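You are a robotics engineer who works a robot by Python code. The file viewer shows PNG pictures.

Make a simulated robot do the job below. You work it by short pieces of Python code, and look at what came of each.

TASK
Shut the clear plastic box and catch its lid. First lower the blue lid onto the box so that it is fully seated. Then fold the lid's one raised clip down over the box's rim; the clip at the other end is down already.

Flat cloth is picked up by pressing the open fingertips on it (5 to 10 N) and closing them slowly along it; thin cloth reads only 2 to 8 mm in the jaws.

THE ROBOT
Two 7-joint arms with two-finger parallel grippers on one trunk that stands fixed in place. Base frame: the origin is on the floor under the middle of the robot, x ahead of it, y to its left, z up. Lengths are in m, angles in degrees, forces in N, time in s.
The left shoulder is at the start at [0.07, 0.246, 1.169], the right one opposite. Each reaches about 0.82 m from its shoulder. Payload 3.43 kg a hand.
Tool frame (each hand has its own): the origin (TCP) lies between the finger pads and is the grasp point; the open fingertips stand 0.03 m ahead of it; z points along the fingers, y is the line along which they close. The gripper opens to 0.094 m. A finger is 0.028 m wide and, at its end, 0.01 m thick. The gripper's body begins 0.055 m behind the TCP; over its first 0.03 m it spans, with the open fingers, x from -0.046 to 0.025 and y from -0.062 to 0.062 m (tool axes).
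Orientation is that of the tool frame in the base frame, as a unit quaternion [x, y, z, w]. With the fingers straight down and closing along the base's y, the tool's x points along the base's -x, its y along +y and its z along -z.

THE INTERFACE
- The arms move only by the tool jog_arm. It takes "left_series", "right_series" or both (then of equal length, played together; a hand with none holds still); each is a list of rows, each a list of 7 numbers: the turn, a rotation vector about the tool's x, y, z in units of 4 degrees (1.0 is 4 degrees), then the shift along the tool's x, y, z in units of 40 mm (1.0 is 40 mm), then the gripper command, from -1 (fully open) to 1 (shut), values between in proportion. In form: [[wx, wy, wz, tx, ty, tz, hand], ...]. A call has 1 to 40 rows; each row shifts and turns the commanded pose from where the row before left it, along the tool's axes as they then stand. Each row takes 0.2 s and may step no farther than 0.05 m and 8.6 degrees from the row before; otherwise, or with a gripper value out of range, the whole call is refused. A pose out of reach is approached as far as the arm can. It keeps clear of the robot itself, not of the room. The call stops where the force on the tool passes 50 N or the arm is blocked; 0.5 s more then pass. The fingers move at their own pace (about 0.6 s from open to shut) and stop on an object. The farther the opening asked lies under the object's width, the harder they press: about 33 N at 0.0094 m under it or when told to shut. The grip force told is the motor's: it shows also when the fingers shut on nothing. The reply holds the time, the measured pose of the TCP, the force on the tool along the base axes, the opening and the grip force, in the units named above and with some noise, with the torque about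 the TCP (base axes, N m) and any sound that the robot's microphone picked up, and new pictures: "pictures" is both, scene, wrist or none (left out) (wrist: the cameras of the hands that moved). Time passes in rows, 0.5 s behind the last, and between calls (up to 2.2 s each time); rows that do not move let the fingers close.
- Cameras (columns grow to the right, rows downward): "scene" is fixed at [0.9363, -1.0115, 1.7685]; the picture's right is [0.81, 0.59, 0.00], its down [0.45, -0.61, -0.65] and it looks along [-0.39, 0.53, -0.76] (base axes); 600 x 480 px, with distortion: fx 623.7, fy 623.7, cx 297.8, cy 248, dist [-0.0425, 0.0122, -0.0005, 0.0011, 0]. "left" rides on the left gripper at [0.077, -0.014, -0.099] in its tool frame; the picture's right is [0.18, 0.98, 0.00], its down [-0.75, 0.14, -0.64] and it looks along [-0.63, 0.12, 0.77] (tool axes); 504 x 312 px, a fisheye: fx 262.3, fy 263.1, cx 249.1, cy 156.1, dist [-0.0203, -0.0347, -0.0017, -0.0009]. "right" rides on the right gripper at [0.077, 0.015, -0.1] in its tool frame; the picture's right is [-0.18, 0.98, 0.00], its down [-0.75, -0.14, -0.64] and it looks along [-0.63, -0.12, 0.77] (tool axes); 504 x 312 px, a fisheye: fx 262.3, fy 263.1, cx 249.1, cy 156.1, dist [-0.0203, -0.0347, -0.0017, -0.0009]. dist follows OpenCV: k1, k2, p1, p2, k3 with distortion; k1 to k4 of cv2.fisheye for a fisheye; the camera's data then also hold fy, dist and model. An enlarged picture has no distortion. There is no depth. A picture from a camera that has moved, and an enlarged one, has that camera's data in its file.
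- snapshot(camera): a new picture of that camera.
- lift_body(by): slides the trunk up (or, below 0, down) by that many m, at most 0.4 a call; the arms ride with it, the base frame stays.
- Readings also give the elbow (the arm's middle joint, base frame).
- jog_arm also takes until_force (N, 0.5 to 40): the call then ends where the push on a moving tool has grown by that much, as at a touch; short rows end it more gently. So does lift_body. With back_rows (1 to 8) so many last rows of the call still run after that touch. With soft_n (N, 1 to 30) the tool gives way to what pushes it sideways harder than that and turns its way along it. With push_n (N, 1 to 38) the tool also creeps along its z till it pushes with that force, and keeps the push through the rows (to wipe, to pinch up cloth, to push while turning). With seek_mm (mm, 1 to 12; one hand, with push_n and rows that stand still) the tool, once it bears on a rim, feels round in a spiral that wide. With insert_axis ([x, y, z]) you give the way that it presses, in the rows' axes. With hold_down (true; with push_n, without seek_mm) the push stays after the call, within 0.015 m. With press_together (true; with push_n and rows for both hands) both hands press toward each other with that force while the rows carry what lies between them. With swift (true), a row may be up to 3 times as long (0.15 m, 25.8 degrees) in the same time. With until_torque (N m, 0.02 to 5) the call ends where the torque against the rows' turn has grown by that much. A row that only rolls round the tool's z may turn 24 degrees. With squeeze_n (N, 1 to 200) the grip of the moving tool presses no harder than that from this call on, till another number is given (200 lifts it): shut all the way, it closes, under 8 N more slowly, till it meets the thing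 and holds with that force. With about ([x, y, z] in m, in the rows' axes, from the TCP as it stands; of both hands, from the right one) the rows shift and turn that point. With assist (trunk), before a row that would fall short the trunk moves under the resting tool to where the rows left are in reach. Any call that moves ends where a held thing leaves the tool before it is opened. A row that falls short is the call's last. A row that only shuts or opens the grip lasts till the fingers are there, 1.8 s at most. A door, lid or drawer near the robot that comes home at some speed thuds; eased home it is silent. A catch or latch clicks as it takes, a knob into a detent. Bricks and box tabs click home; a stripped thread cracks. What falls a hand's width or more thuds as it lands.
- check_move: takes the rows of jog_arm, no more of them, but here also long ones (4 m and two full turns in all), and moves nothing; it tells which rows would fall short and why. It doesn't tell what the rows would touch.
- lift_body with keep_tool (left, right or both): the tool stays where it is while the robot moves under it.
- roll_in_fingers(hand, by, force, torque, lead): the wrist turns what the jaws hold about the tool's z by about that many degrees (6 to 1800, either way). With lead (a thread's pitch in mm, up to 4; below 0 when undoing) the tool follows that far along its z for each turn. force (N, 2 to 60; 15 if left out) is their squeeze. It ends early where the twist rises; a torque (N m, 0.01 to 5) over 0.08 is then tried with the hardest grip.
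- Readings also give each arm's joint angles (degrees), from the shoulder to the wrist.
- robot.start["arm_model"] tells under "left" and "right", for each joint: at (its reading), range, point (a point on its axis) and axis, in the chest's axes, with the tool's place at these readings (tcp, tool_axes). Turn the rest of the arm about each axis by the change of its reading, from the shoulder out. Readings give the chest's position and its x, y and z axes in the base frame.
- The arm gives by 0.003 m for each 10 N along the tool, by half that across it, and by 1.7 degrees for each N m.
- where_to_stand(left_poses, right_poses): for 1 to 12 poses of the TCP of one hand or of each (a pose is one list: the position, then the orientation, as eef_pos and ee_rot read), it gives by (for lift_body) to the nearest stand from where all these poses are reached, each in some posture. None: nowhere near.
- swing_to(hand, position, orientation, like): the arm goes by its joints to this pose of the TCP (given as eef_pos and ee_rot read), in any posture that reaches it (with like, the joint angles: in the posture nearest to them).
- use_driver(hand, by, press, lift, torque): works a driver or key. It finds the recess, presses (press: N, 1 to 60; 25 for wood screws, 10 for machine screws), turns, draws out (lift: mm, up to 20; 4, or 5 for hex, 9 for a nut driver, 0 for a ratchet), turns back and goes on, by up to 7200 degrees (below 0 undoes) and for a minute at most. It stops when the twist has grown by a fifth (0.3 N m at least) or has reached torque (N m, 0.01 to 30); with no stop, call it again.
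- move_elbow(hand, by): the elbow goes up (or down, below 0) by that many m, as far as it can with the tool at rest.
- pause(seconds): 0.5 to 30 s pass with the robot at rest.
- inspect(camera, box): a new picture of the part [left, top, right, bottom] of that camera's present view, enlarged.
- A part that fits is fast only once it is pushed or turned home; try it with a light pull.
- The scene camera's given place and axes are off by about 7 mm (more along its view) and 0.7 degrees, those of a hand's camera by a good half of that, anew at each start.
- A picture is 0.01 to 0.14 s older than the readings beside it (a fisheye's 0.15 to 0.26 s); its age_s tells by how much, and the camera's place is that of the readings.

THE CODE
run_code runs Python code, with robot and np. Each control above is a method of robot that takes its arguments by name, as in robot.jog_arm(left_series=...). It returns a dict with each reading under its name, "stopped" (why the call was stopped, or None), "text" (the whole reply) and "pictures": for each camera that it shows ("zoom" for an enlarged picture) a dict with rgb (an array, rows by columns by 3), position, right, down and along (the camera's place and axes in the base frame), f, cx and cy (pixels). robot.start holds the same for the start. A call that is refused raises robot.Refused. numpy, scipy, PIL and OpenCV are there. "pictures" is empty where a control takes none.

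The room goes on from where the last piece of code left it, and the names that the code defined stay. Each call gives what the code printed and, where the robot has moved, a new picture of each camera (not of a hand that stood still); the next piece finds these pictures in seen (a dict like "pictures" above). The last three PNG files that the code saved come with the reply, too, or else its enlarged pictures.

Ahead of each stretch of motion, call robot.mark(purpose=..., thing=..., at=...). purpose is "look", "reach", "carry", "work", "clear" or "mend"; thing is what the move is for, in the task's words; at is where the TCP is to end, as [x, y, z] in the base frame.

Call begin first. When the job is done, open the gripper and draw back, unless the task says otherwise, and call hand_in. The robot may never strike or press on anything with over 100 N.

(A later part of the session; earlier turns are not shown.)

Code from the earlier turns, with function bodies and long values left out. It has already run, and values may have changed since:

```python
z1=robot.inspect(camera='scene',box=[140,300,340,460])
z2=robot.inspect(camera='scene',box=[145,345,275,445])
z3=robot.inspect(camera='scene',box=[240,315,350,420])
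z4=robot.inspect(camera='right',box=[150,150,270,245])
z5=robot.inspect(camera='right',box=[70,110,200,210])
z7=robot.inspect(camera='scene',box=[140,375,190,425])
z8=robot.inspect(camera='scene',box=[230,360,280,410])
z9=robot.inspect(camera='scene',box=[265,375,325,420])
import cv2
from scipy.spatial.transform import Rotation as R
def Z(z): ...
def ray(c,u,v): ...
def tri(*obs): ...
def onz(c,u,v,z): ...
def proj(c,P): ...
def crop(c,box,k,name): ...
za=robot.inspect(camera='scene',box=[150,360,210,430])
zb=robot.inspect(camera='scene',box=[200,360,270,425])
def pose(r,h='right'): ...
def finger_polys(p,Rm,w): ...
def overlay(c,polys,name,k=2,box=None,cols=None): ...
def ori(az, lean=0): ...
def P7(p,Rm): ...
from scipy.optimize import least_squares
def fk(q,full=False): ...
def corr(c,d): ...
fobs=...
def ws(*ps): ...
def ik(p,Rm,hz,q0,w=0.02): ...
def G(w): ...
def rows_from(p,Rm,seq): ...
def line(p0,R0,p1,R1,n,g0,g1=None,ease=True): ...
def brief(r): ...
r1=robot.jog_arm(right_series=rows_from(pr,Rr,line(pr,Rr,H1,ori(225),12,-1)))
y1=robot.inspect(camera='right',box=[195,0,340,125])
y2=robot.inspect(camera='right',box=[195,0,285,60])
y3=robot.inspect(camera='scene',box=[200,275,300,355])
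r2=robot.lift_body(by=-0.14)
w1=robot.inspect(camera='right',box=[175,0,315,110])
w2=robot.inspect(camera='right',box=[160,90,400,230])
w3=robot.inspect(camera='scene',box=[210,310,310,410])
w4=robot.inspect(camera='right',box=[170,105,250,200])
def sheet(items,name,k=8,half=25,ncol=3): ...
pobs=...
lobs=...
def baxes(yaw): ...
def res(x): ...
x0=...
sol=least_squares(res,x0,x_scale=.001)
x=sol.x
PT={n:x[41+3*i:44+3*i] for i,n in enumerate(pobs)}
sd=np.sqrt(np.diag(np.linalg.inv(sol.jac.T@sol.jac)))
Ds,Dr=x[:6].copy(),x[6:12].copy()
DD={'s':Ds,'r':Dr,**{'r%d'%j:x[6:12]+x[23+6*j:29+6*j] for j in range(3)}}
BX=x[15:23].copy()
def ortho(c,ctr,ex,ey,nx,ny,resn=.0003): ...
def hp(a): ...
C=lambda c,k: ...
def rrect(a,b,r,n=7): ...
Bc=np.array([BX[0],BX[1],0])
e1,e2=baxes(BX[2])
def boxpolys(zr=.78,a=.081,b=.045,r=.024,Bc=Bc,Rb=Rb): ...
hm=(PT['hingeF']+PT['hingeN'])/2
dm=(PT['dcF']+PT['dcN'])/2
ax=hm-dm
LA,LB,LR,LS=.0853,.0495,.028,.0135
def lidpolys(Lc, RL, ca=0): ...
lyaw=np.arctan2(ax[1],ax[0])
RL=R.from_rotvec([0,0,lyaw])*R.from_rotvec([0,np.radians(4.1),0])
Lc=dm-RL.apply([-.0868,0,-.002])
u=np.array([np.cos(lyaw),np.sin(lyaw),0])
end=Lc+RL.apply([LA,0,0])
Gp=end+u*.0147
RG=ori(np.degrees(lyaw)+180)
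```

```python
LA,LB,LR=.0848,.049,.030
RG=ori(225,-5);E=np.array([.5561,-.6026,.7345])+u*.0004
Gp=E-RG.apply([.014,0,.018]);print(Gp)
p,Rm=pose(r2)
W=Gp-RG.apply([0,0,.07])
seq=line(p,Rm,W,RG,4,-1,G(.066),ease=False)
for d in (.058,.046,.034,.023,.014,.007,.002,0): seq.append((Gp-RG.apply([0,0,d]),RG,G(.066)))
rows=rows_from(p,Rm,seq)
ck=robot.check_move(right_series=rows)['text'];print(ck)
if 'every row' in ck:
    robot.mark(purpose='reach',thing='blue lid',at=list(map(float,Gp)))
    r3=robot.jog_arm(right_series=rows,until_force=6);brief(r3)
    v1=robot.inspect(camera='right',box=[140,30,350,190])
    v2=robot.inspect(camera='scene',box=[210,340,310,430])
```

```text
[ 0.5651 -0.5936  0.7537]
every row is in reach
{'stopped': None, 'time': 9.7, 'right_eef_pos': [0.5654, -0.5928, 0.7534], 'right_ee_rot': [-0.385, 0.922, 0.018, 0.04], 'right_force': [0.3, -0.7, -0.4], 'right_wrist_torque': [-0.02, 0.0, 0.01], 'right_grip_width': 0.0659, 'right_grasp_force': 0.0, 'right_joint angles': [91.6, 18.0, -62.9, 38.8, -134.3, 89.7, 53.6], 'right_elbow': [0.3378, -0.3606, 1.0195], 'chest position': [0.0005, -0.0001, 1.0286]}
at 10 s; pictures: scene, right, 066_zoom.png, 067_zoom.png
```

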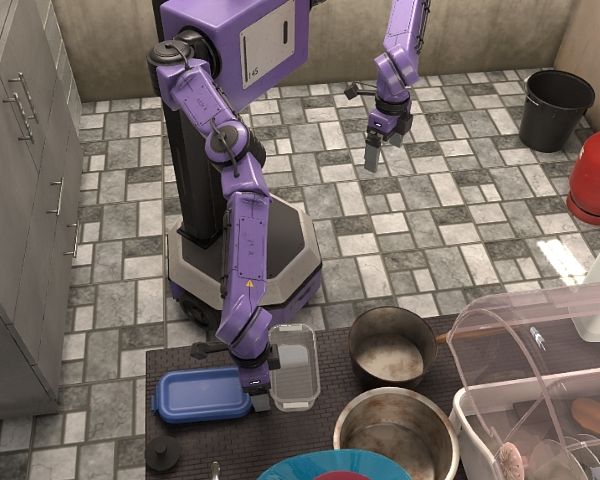

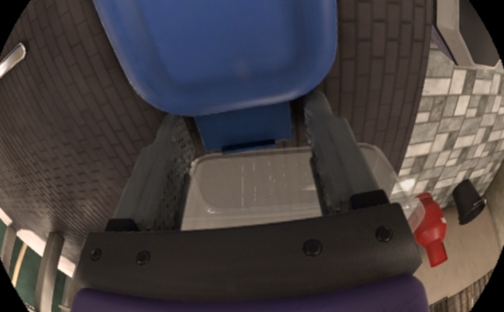

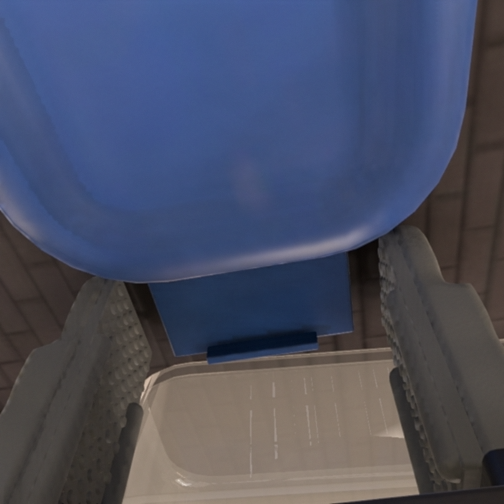

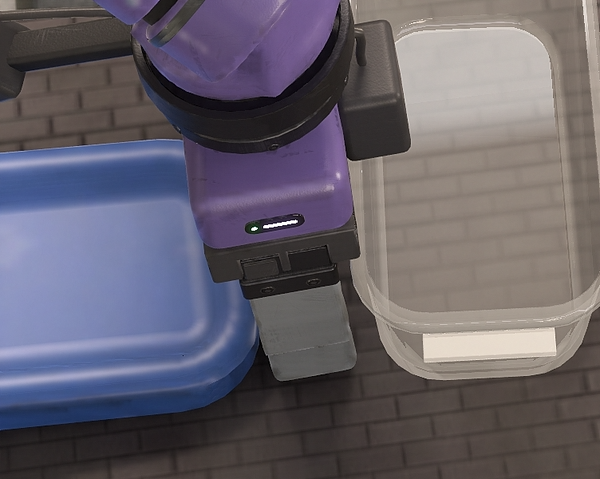

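```python
def lidpolys(Lc,RL,ca=0,cb=14):
    top=rrect(LA,LB,LR);out=[top,top-[0,0,LS]]
    h=np.array([.0857,0,-.002]);Rc=R.from_rotvec([0,np.radians(ca),0])
    out.append(h+Rc.apply([[0,-.0247,.0013],[.024,-.0247,.0013],[.024,.0247,.0013],[0,.0247,.0013]]))
    h=np.array([-.0857,0,-.002]);Rc=R.from_rotvec([0,np.radians(cb),0])
    out.append(h+Rc.apply([[-.0013,-.0247,0],[-.0013,-.0247,-.024],[-.0013,.0247,-.024],[-.0013,.0247,0],[-.0013,-.0247,0]]))
    return [Lc+RL.apply(o) for o in out]
Lc=dm-RL.apply([-.0857,0,-.002])
p,Rm=pose(r3)
ps=lidpolys(Lc,RL,-9)+finger_polys(p,Rm,.0675)+boxpolys()
overlay(C(v1,'r'),ps,'a.png',k=3,box=(50,170,470,430));overlay(C(v2,'s'),ps,'b.png',k=4,box=(180,250,450,420))
print(Rm.inv().apply(Lc+RL.apply([LA,0,0])-p))
```

```text
[ 0.0157 -0.0003  0.0172]
at 10 s; pictures: a.png, b.png
```

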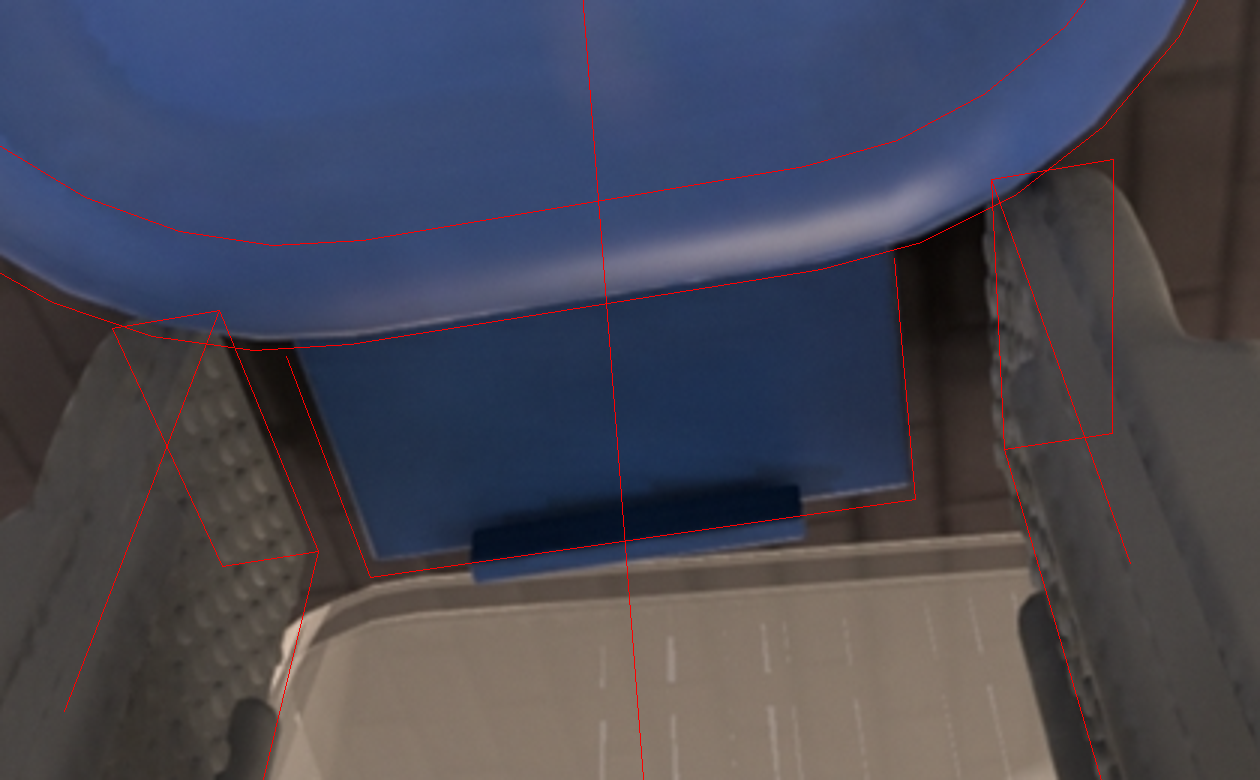

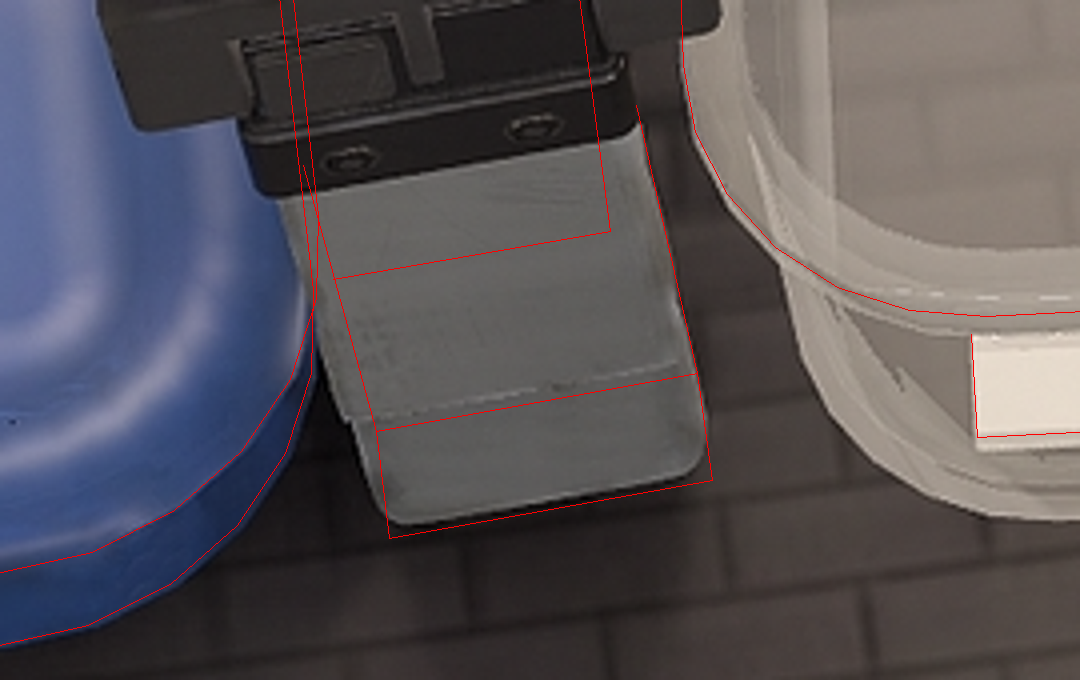

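```python
Gp2=p-u*.0026+[0,0,-.0015]
robot.mark(purpose='reach',thing='blue lid',at=list(map(float,Gp2)))
seq=[(Gp2,Rm,G(.061)),(Gp2,Rm,G(.055)),(Gp2,Rm,G(.049)),(Gp2,Rm,1),(Gp2,Rm,1)]
r4=robot.jog_arm(right_series=rows_from(p,Rm,seq));brief(r4)
v3=robot.inspect(camera='right',box=[140,30,350,190])
v4=robot.inspect(camera='scene',box=[140,330,330,440])
```

```text
{'stopped': None, 'time': 11.4, 'right_eef_pos': [0.5643, -0.5962, 0.7509], 'right_ee_rot': [-0.385, 0.922, 0.018, 0.04], 'right_force': [-0.2, -0.2, 0.0], 'right_wrist_torque': [0.0, 0.0, -0.01], 'right_grip_width': 0.0489, 'right_grasp_force': 32.8, 'right_joint angles': [91.4, 18.4, -62.8, 38.7, -134.2, 89.6, 53.4], 'right_elbow': [0.3381, -0.366, 1.0222], 'chest position': [0.0005, -0.0002, 1.0286]}
at 11 s; pictures: scene, right, 070_zoom.png, 071_zoom.png
```

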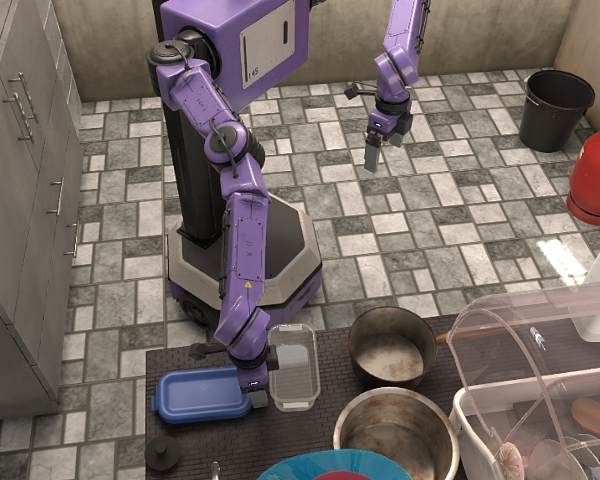

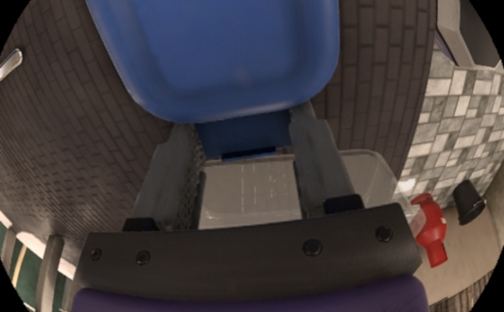

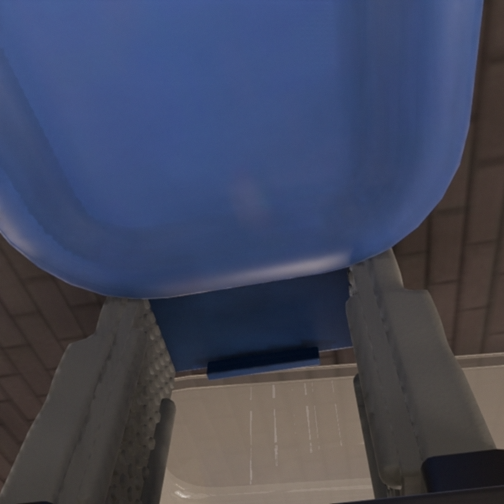

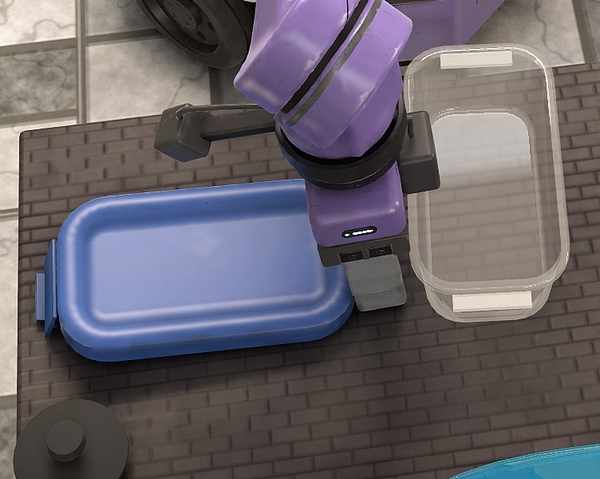

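```python
p,Rm=pose(r4)
T1=p+[0,0,.045]-u*.005
robot.mark(purpose='carry',thing='blue lid',at=[.535,-.456,.80])
r5=robot.jog_arm(right_series=rows_from(p,Rm,line(p,Rm,T1,Rm,6,1)));brief(r5);print(r5['text'])
v5=robot.inspect(camera='right',box=[90,0,390,190])
v6=robot.inspect(camera='scene',box=[135,330,295,440])
v7=robot.inspect(camera='scene',box=[135,360,205,430])
```

```text
{'stopped': None, 'time': 13.3, 'right_eef_pos': [0.5596, -0.5989, 0.7982], 'right_ee_rot': [-0.385, 0.922, 0.018, 0.04], 'right_force': [-0.1, -0.1, -0.6], 'right_wrist_torque': [-0.05, -0.01, 0.02], 'right_grip_width': 0.0489, 'right_grasp_force': 32.0, 'right_joint angles': [96.6, 17.1, -65.6, 42.2, -137.4, 94.1, 50.2], 'right_elbow': [0.3384, -0.3575, 1.0506], 'chest position': [0.0005, -0.0001, 1.0286]}
time: 13.3
left_eef_pos: [0.4854, -0.054, 0.9043]
left_ee_rot: [0.0, 1.0, 0.0, -0.001]
left_force: [0.2, -0.3, 0.0]
left_wrist_torque: [0.02, -0.03, 0.0]
left_grip_width: 0.0939
left_grasp_force: 0.0
left_joint angles: [117.8, 4.1, 67.6, 80.0, 94.1, 92.3, -140.7]
left_elbow: [0.3337, 0.2405, 1.1546]
right_eef_pos: [0.5596, -0.5989, 0.7982]
right_ee_rot: [-0.385, 0.922, 0.018, 0.04]
right_force: [-0.1, -0.1, -0.6]
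right_wrist_torque: [-0.05, -0.01, 0.02]
right_grip_width: 0.0489
right_grasp_force: 32.0
right_joint angles: [96.6, 17.1, -65.6, 42.2, -137.4, 94.1, 50.2]
right_elbow: [0.3384, -0.3575, 1.0506]
right joints allow a turn about the tool's z of: [130.0, -230.0]
trunk travel left (down, up): [-0.609, 0.231]
chest position: [0.0005, -0.0001, 1.0286]
chest axes: [[1.0, 0.0, -0.0002], [0.0, 1.0, 0.0002], [0.0002, -0.0002, 1.0]]
at 13 s; pictures: scene, right, 074_zoom.png, 075_zoom.png, 076_zoom.png
```

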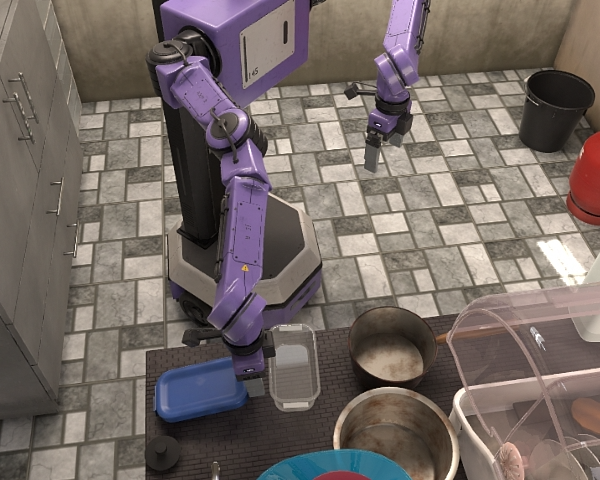

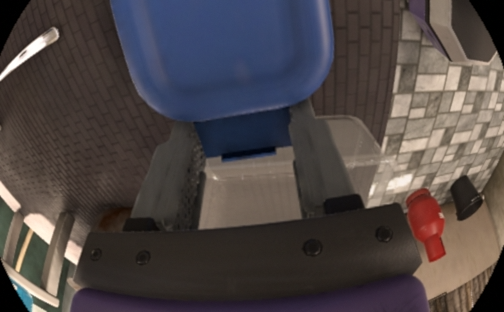

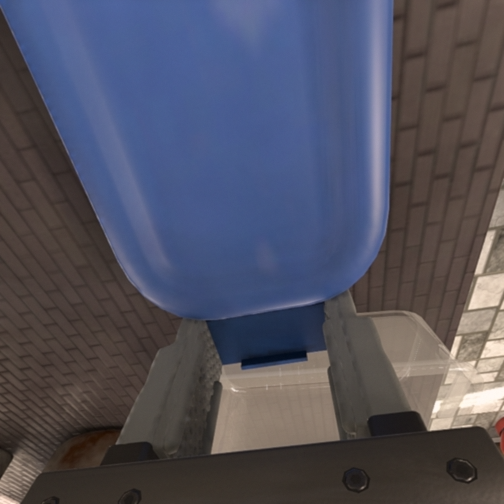

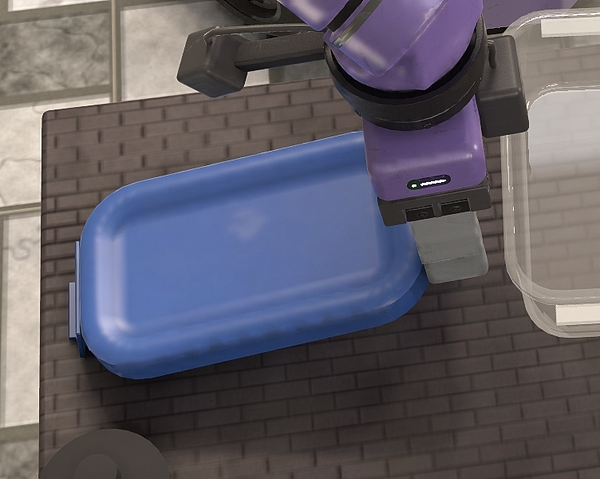

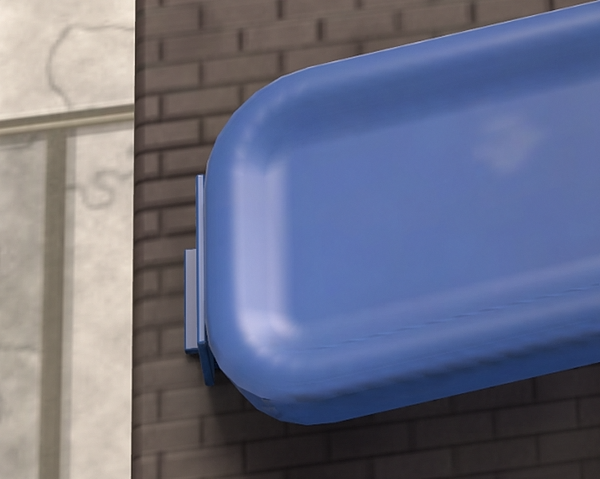

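```python
from scipy.spatial import ConvexHull
def bluemask(c):
    a=Z(c)['rgb'].astype(np.float32);a=cv2.GaussianBlur(a,(0,0),.7)
    return (a[...,2]-a[...,0])/(a[...,2]+a[...,0]+1)
def lid_edge_pts(c,thr=.1):
    m=(bluemask(c)>thr).astype(np.uint8);cs,_=cv2.findContours(m,cv2.RETR_EXTERNAL,cv2.CHAIN_APPROX_NONE)
    P=max(cs,key=cv2.contourArea)[:,0].astype(float);h,w=m.shape
    return P[(P[:,0]>1)&(P[:,1]>1)&(P[:,0]<w-2)&(P[:,1]<h-2)][::3]
def hull_dist(c,Lc,RL,P,dims=None):
    a,b,r,sk=dims if dims is not None else (LA,LB,LR,LS)
    top=rrect(a,b,r);uv=proj(c,Lc+RL.apply(np.r_[top,top-[0,0,sk]]));eq=ConvexHull(uv).equations
    return (P@eq[:,:2].T+eq[:,2]).max(1)+.5
def fitlid(cams,Lc0,RL0,free_dims=False,prior=(.003,3)):
    Ps=[lid_edge_pts(c) for c in cams]
    def un(x): return Lc0+x[:3],RL0*R.from_rotvec(x[3:6])
    def f(x):
        L,Rr_=un(x);return np.concatenate([hull_dist(c,L,Rr_,P,x[6:] if free_dims else None) for c,P in zip(cams,Ps)]+[x[:3]/prior[0],x[3:6]/np.radians(prior[1])])
    x=np.r_[np.zeros(6),[LA,LB,LR,LS] if free_dims else []]
    for fs in (6,2,1): x=least_squares(f,x,loss='cauchy',f_scale=fs,x_scale=.001).x
    r=f(x);L,Rr_=un(x);print('inl',(abs(r)<1.5).mean().round(2),'c',L,'ypr',Rr_.as_euler('ZYX',degrees=True),x[6:])
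    return L,Rr_,x[6:]
L0,RL0,dims=fitlid([C(z2,'s'),C(za,'s'),C(zb,'s'),C(z5,'r0'),C(w1,'r2'),C(y2,'r1')],Lc,RL,True)
LA,LB,LR,LS=dims
p,Rm=pose(r5)
def lid_in_hand(p,Rm,rel,hg=(.013,0,.0175)):
    RL=Rm*R.from_rotvec([0,np.pi,0])*R.from_rotvec([0,np.radians(-rel),0])
    return p+Rm.apply(hg)-RL.apply([.0857,0,-.002]),RL
L1,RL1,_=fitlid([C(v5,'r'),C(v6,'s'),C(v7,'s')],*lid_in_hand(p,Rm,7))
def inhand(r,L,RL):
    p,Rm=pose(r);h=Rm.inv().apply(L+RL.apply([.0857,0,-.002])-p);a=((Rm*R.from_rotvec([0,np.pi,0])).inv()*RL).as_euler('ZYX',degrees=True);print('hinge in tool',h,'rel',a);return h,a
inhand(r5,L1,RL1);print(lidpolys(L1,RL1)[3])
overlay(C(v7,'s'),lidpolys(L1,RL1,6),'a.png');overlay(C(v5,'r'),lidpolys(L1,RL1,6),'b.png')
```

```text
inl 0.39 c [ 0.4998 -0.6575  0.7427] ypr [44.2145  2.2855 -2.9379] [0.1038 0.0484 0.0627 0.0207]
inl 0.37 c [ 0.4938 -0.6651  0.7663] ypr [ 44.9469 -11.082   -3.101 ] []
hinge in tool [ 0.0103 -0.0004  0.0165] rel [-0.3554 -6.0575 -3.2724]
[[ 0.4509 -0.7428  0.7493]
 [ 0.451  -0.7446  0.7253]
 [ 0.4165 -0.7093  0.7227]
 [ 0.4165 -0.7075  0.7466]
 [ 0.4509 -0.7428  0.7493]]
at 13 s; pictures: a.png, b.png
```

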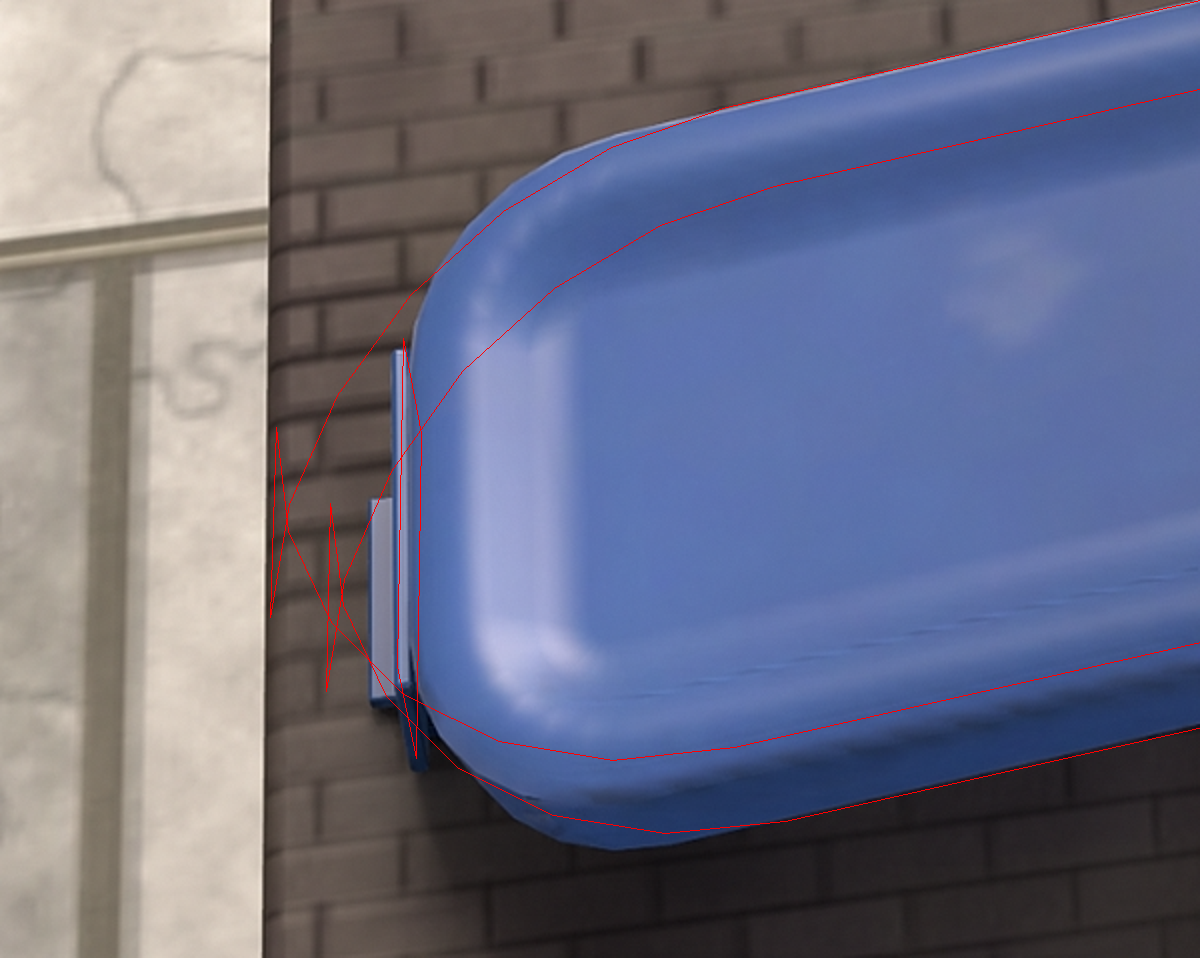

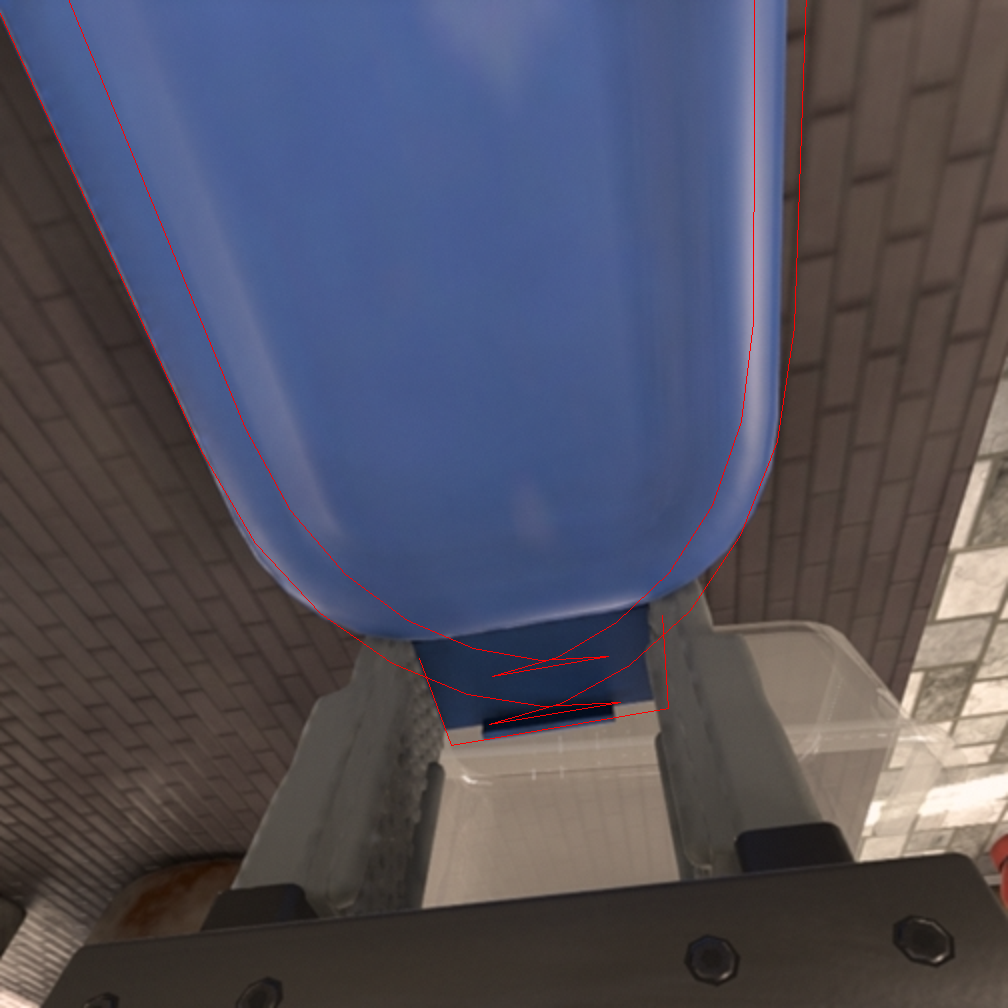

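```python
LA,LB,LR,LS=.0848,.049,.030,.0135
def fitlid(cams,Lc0,RL0,free_dims=False,prior=(.002,2),gate=(10,4,2.5)):
    Pa=[lid_edge_pts(c,.13) for c in cams]
    def un(x): return Lc0+x[:3],RL0*R.from_rotvec(x[3:6])
    x=np.r_[np.zeros(6),[LA,LB,LR,LS] if free_dims else []]
    for g in gate:
        L,Rr_=un(x);Ps=[]
        for c,P in zip(cams,Pa):
            keep=abs(hull_dist(c,L,Rr_,P,x[6:] if free_dims else None))<g
            for sg in (1,-1):
                B=np.array([[sg*a,b,z] for a in (.087,.11) for b in (-.026,.026) for z in ((-.026,0) if sg<0 else (-.002,0))])
                if sg<0:
                    Q=L+Rr_.apply(B)
                    if ((Q-Z(c)['position'])@Z(c)['along']).min()>.02:
                        eq=ConvexHull(proj(c,Q)).equations;keep&=(P@eq[:,:2].T+eq[:,2]).max(1)>6
            Ps.append(P[keep])
        def f(x):
            L,Rr_=un(x);return np.concatenate([hull_dist(c,L,Rr_,P,x[6:] if free_dims else None) for c,P in zip(cams,Ps)]+[x[:3]/prior[0],x[3:6]/np.radians(prior[1])])
        x=least_squares(f,x,loss='cauchy',f_scale=1,x_scale=.001).x
    r=f(x);L,Rr_=un(x);print('n',[(len(a),len(b)) for a,b in zip(Ps,Pa)],'rms',r.std().round(2),'c',L,'ypr',Rr_.as_euler('ZYX',degrees=True),x[6:])
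    return L,Rr_,x[6:]
L0,RL0,dims=fitlid([C(z2,'s'),C(za,'s'),C(zb,'s'),C(z5,'r0'),C(w1,'r2'),C(y2,'r1')],Lc,RL,True)
LA,LB,LR,LS=dims
L1,RL1,_=fitlid([C(v5,'r'),C(v6,'s'),C(v7,'s')],*lid_in_hand(p,Rm,7))
inhand(r5,L1,RL1);print(lidpolys(L1,RL1)[3],lidpolys(L0,RL0)[3])
overlay(C(v7,'s'),lidpolys(L1,RL1,6),'a.png');overlay(C(v5,'r'),lidpolys(L1,RL1,6),'b.png')
```

```text
n [(313, 455), (318, 435), (304, 608), (95, 184), (154, 335), (170, 452)] rms 0.46 c [ 0.4964 -0.6623  0.7414] ypr [44.9423  4.1048 -0.2744] [0.0848 0.0488 0.0298 0.0158]
n [(111, 289), (214, 362), (262, 470)] rms 0.58 c [ 0.4941 -0.6665  0.7651] ypr [ 45.4089 -10.6839  -0.754 ] []
hinge in tool [ 0.0112 -0.0009  0.0183] rel [ 0.0996 -5.6582 -0.8846]
[[ 0.4518 -0.7446  0.7476]
 [ 0.4511 -0.7458  0.7236]
 [ 0.416  -0.711   0.723 ]
 [ 0.4168 -0.7098  0.747 ]
 [ 0.4518 -0.7446  0.7476]] [[ 0.4523 -0.7411  0.746 ]
 [ 0.4471 -0.7465  0.7232]
 [ 0.4122 -0.7115  0.723 ]
 [ 0.4174 -0.7062  0.7458]
 [ 0.4523 -0.7411  0.746 ]]
at 13 s; pictures: a.png, b.png
```

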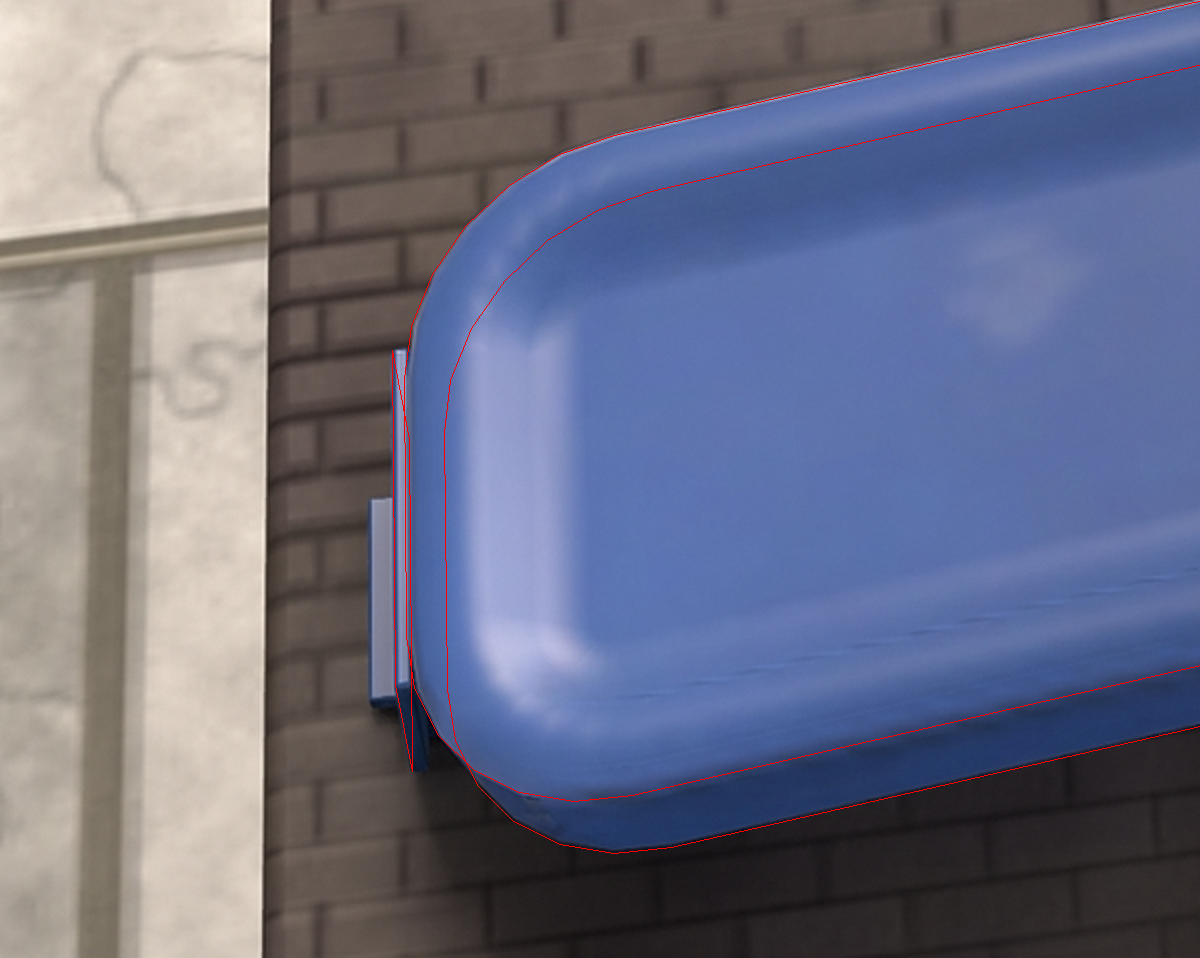

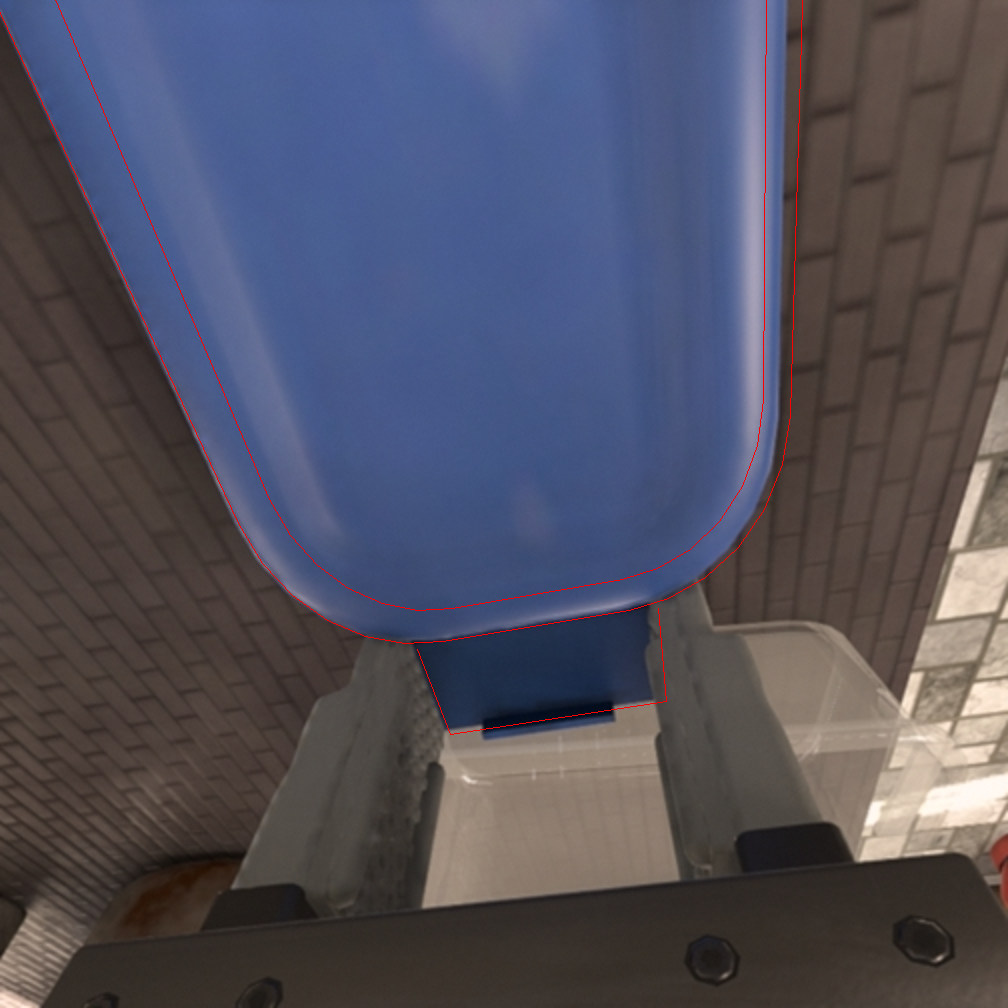

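```python
p,Rm=pose(r5)
T2=p+[0,0,.035]
r6=robot.jog_arm(right_series=rows_from(p,Rm,line(p,Rm,T2,Rm,5,1)));brief(r6)
v8=robot.inspect(camera='right',box=[90,0,390,190])
v9=robot.inspect(camera='scene',box=[135,325,295,435])
v10=robot.inspect(camera='scene',box=[135,355,205,425])
```

```text
{'stopped': None, 'time': 14.7, 'right_eef_pos': [0.5607, -0.6003, 0.8321], 'right_ee_rot': [-0.385, 0.922, 0.018, 0.04], 'right_force': [0.7, 0.1, -0.1], 'right_wrist_torque': [0.01, 0.0, 0.0], 'right_grip_width': 0.0489, 'right_grasp_force': 32.7, 'right_joint angles': [100.1, 16.4, -67.7, 42.9, -140.2, 98.2, 48.6], 'right_elbow': [0.3369, -0.3548, 1.0653], 'chest position': [0.0005, -0.0, 1.0286]}
at 15 s; pictures: scene, right, 079_zoom.png, 080_zoom.png, 081_zoom.png
```

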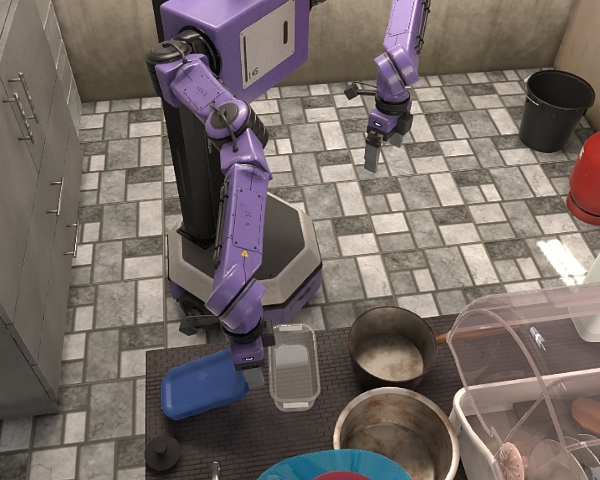

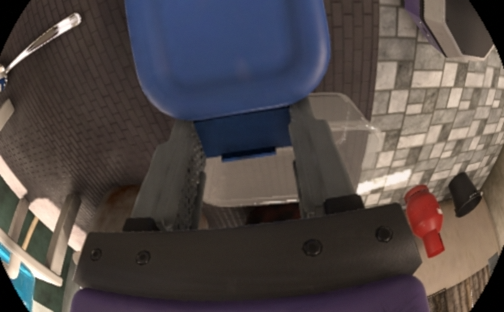

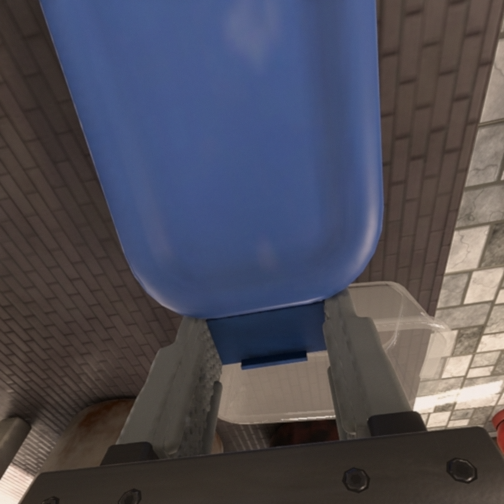

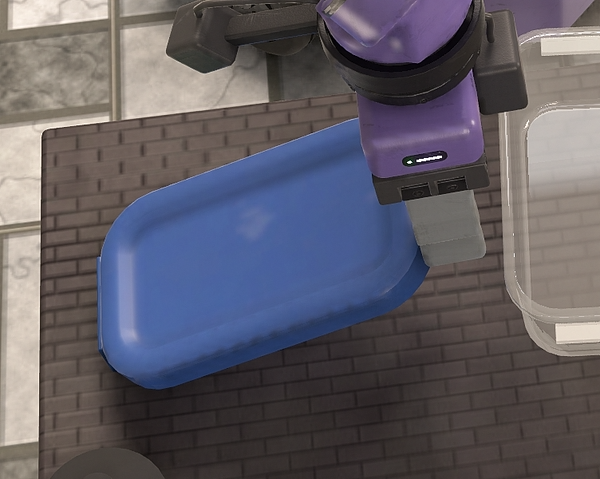

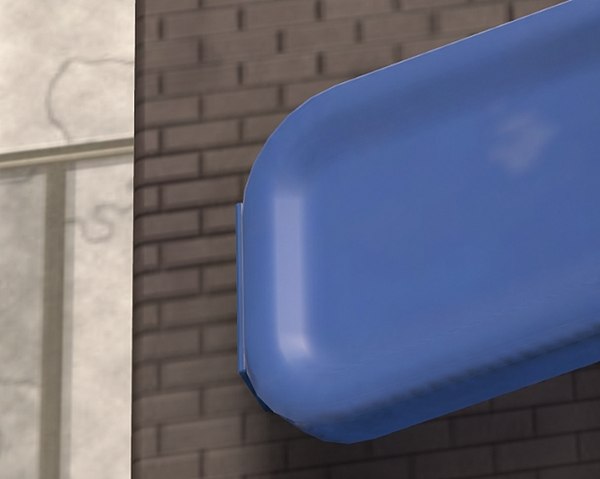

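```python
p,Rm=pose(r6)
L2,RL2,_=fitlid([C(v9,'s'),C(v10,'s')],*lid_in_hand(p,Rm,18,(.0115,0,.0185)))
inhand(r6,L2,RL2);print(lidpolys(L2,RL2)[3])
v11=robot.inspect(camera='scene',box=[225,355,275,400])
v12=robot.inspect(camera='left',box=[0,0,90,110])
overlay(C(v11,'s'),lidpolys(L2,RL2,18)+finger_polys(p,Rm,.05),'a.png');overlay(C(v8,'r'),lidpolys(L2,RL2,18),'b.png');crop(v12,(0,0,504,504),2,'c.png')
```

```text
n [(199, 301), (226, 307)] rms 0.41 c [ 0.4954 -0.6627  0.7788] ypr [ 44.8425 -23.8081   0.028 ] []
hinge in tool [0.0128 0.0019 0.0195] rel [ -0.4165 -18.7838  -0.1616]
[[ 0.4569 -0.7358  0.7421]
 [ 0.4598 -0.7329  0.7185]
 [ 0.4249 -0.6979  0.7185]
 [ 0.4221 -0.7008  0.7422]
 [ 0.4569 -0.7358  0.7421]]
at 15 s; pictures: a.png, b.png, c.png
```

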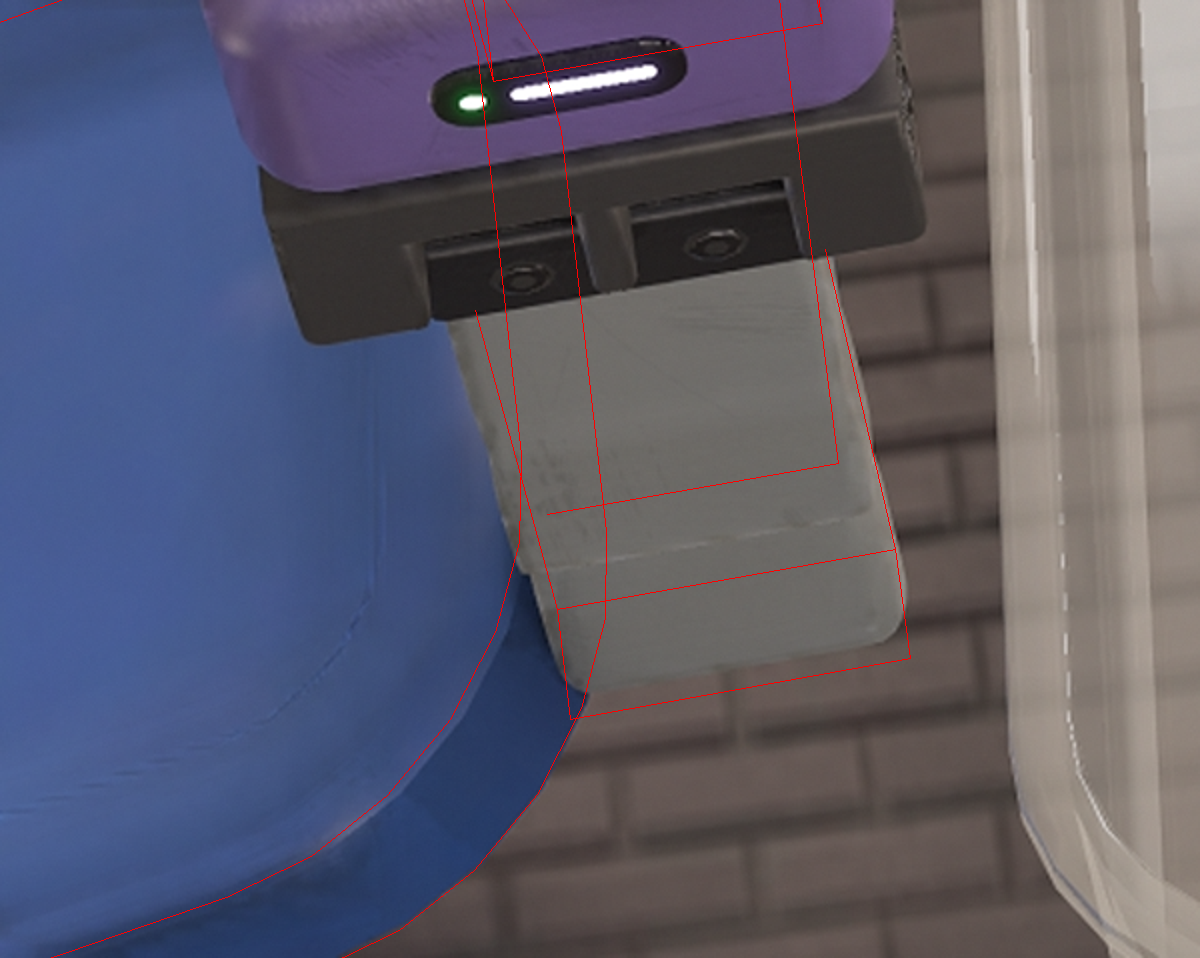

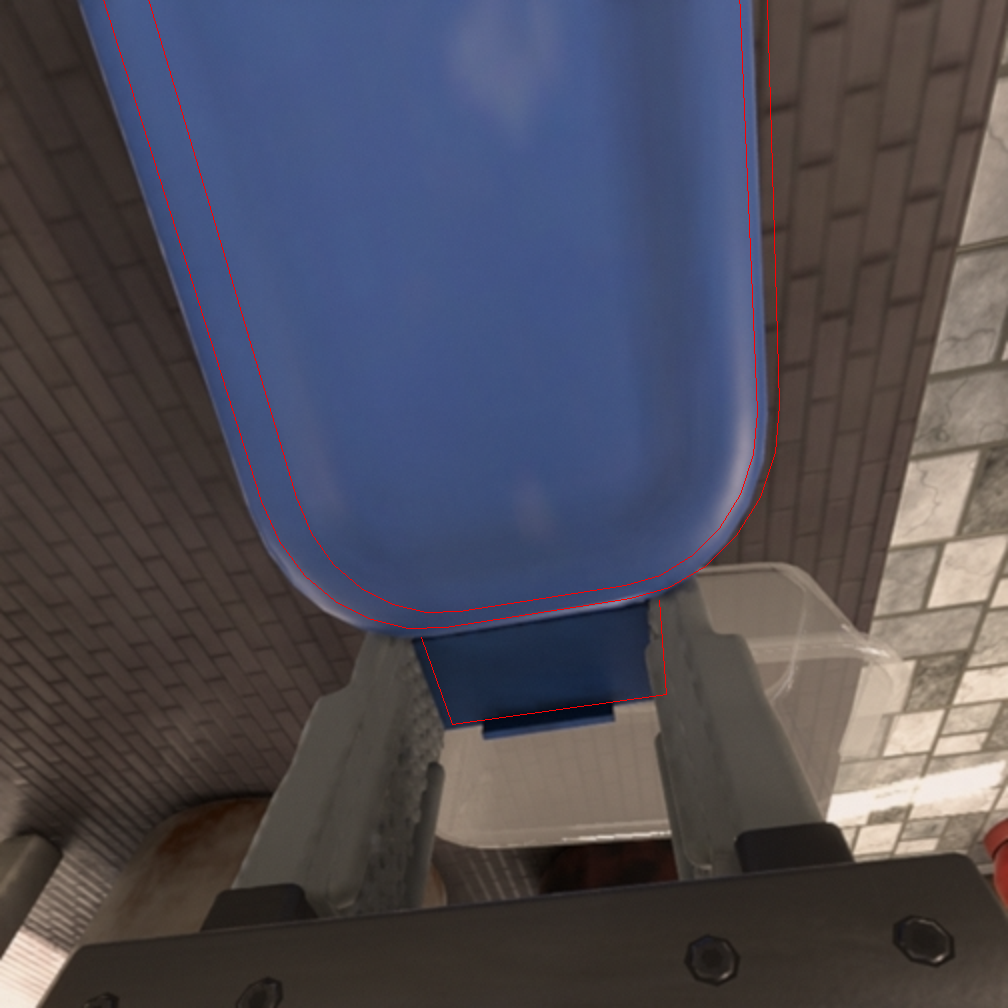

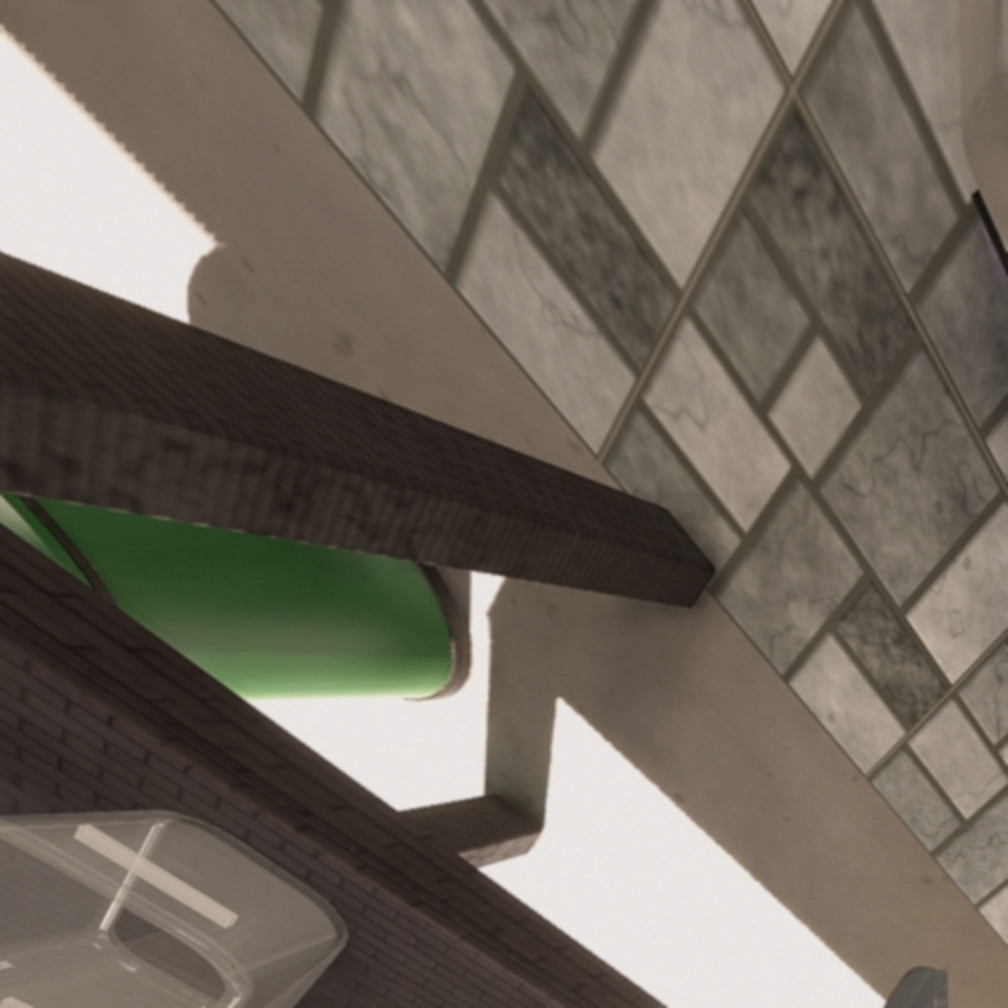

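```python
HG=np.array([.012,0,.0185])
def hline(h0,R0,h1,R1,n,g=1,ease=True):
    return [(P-O.apply(HG),O,gg) for P,O,gg in line(h0,R0,h1,R1,n,g,ease=ease)]
p,Rm=pose(r6);h0=p+Rm.apply(HG)
h1_=h0+[0,0,.01]+e1*.006-u*.004
seq=hline(h0,Rm,h1_,ori(226,12),7)
rows=rows_from(p,Rm,seq);ck=robot.check_move(right_series=rows)['text'];print(ck)
if 'every row' in ck:
    r7=robot.jog_arm(right_series=rows);brief(r7)
    v13=robot.inspect(camera='right',box=[90,0,390,190])
    v14=robot.inspect(camera='scene',box=[135,325,295,435])
    v15=robot.inspect(camera='scene',box=[145,355,215,425])
```

```text
every row is in reach
{'stopped': None, 'time': 16.4, 'right_eef_pos': [0.5572, -0.5941, 0.8373], 'right_ee_rot': [-0.387, 0.916, -0.041, -0.094], 'right_force': [0.0, 0.4, -0.5], 'right_wrist_torque': [0.02, -0.02, 0.0], 'right_grip_width': 0.0489, 'right_grasp_force': 32.5, 'right_joint angles': [96.2, 10.3, -75.1, 41.7, -148.5, 99.5, 54.7], 'right_elbow': [0.3474, -0.3239, 1.0518], 'chest position': [0.0006, -0.0, 1.0286]}
at 16 s; pictures: scene, right, 087_zoom.png, 088_zoom.png, 089_zoom.png
```

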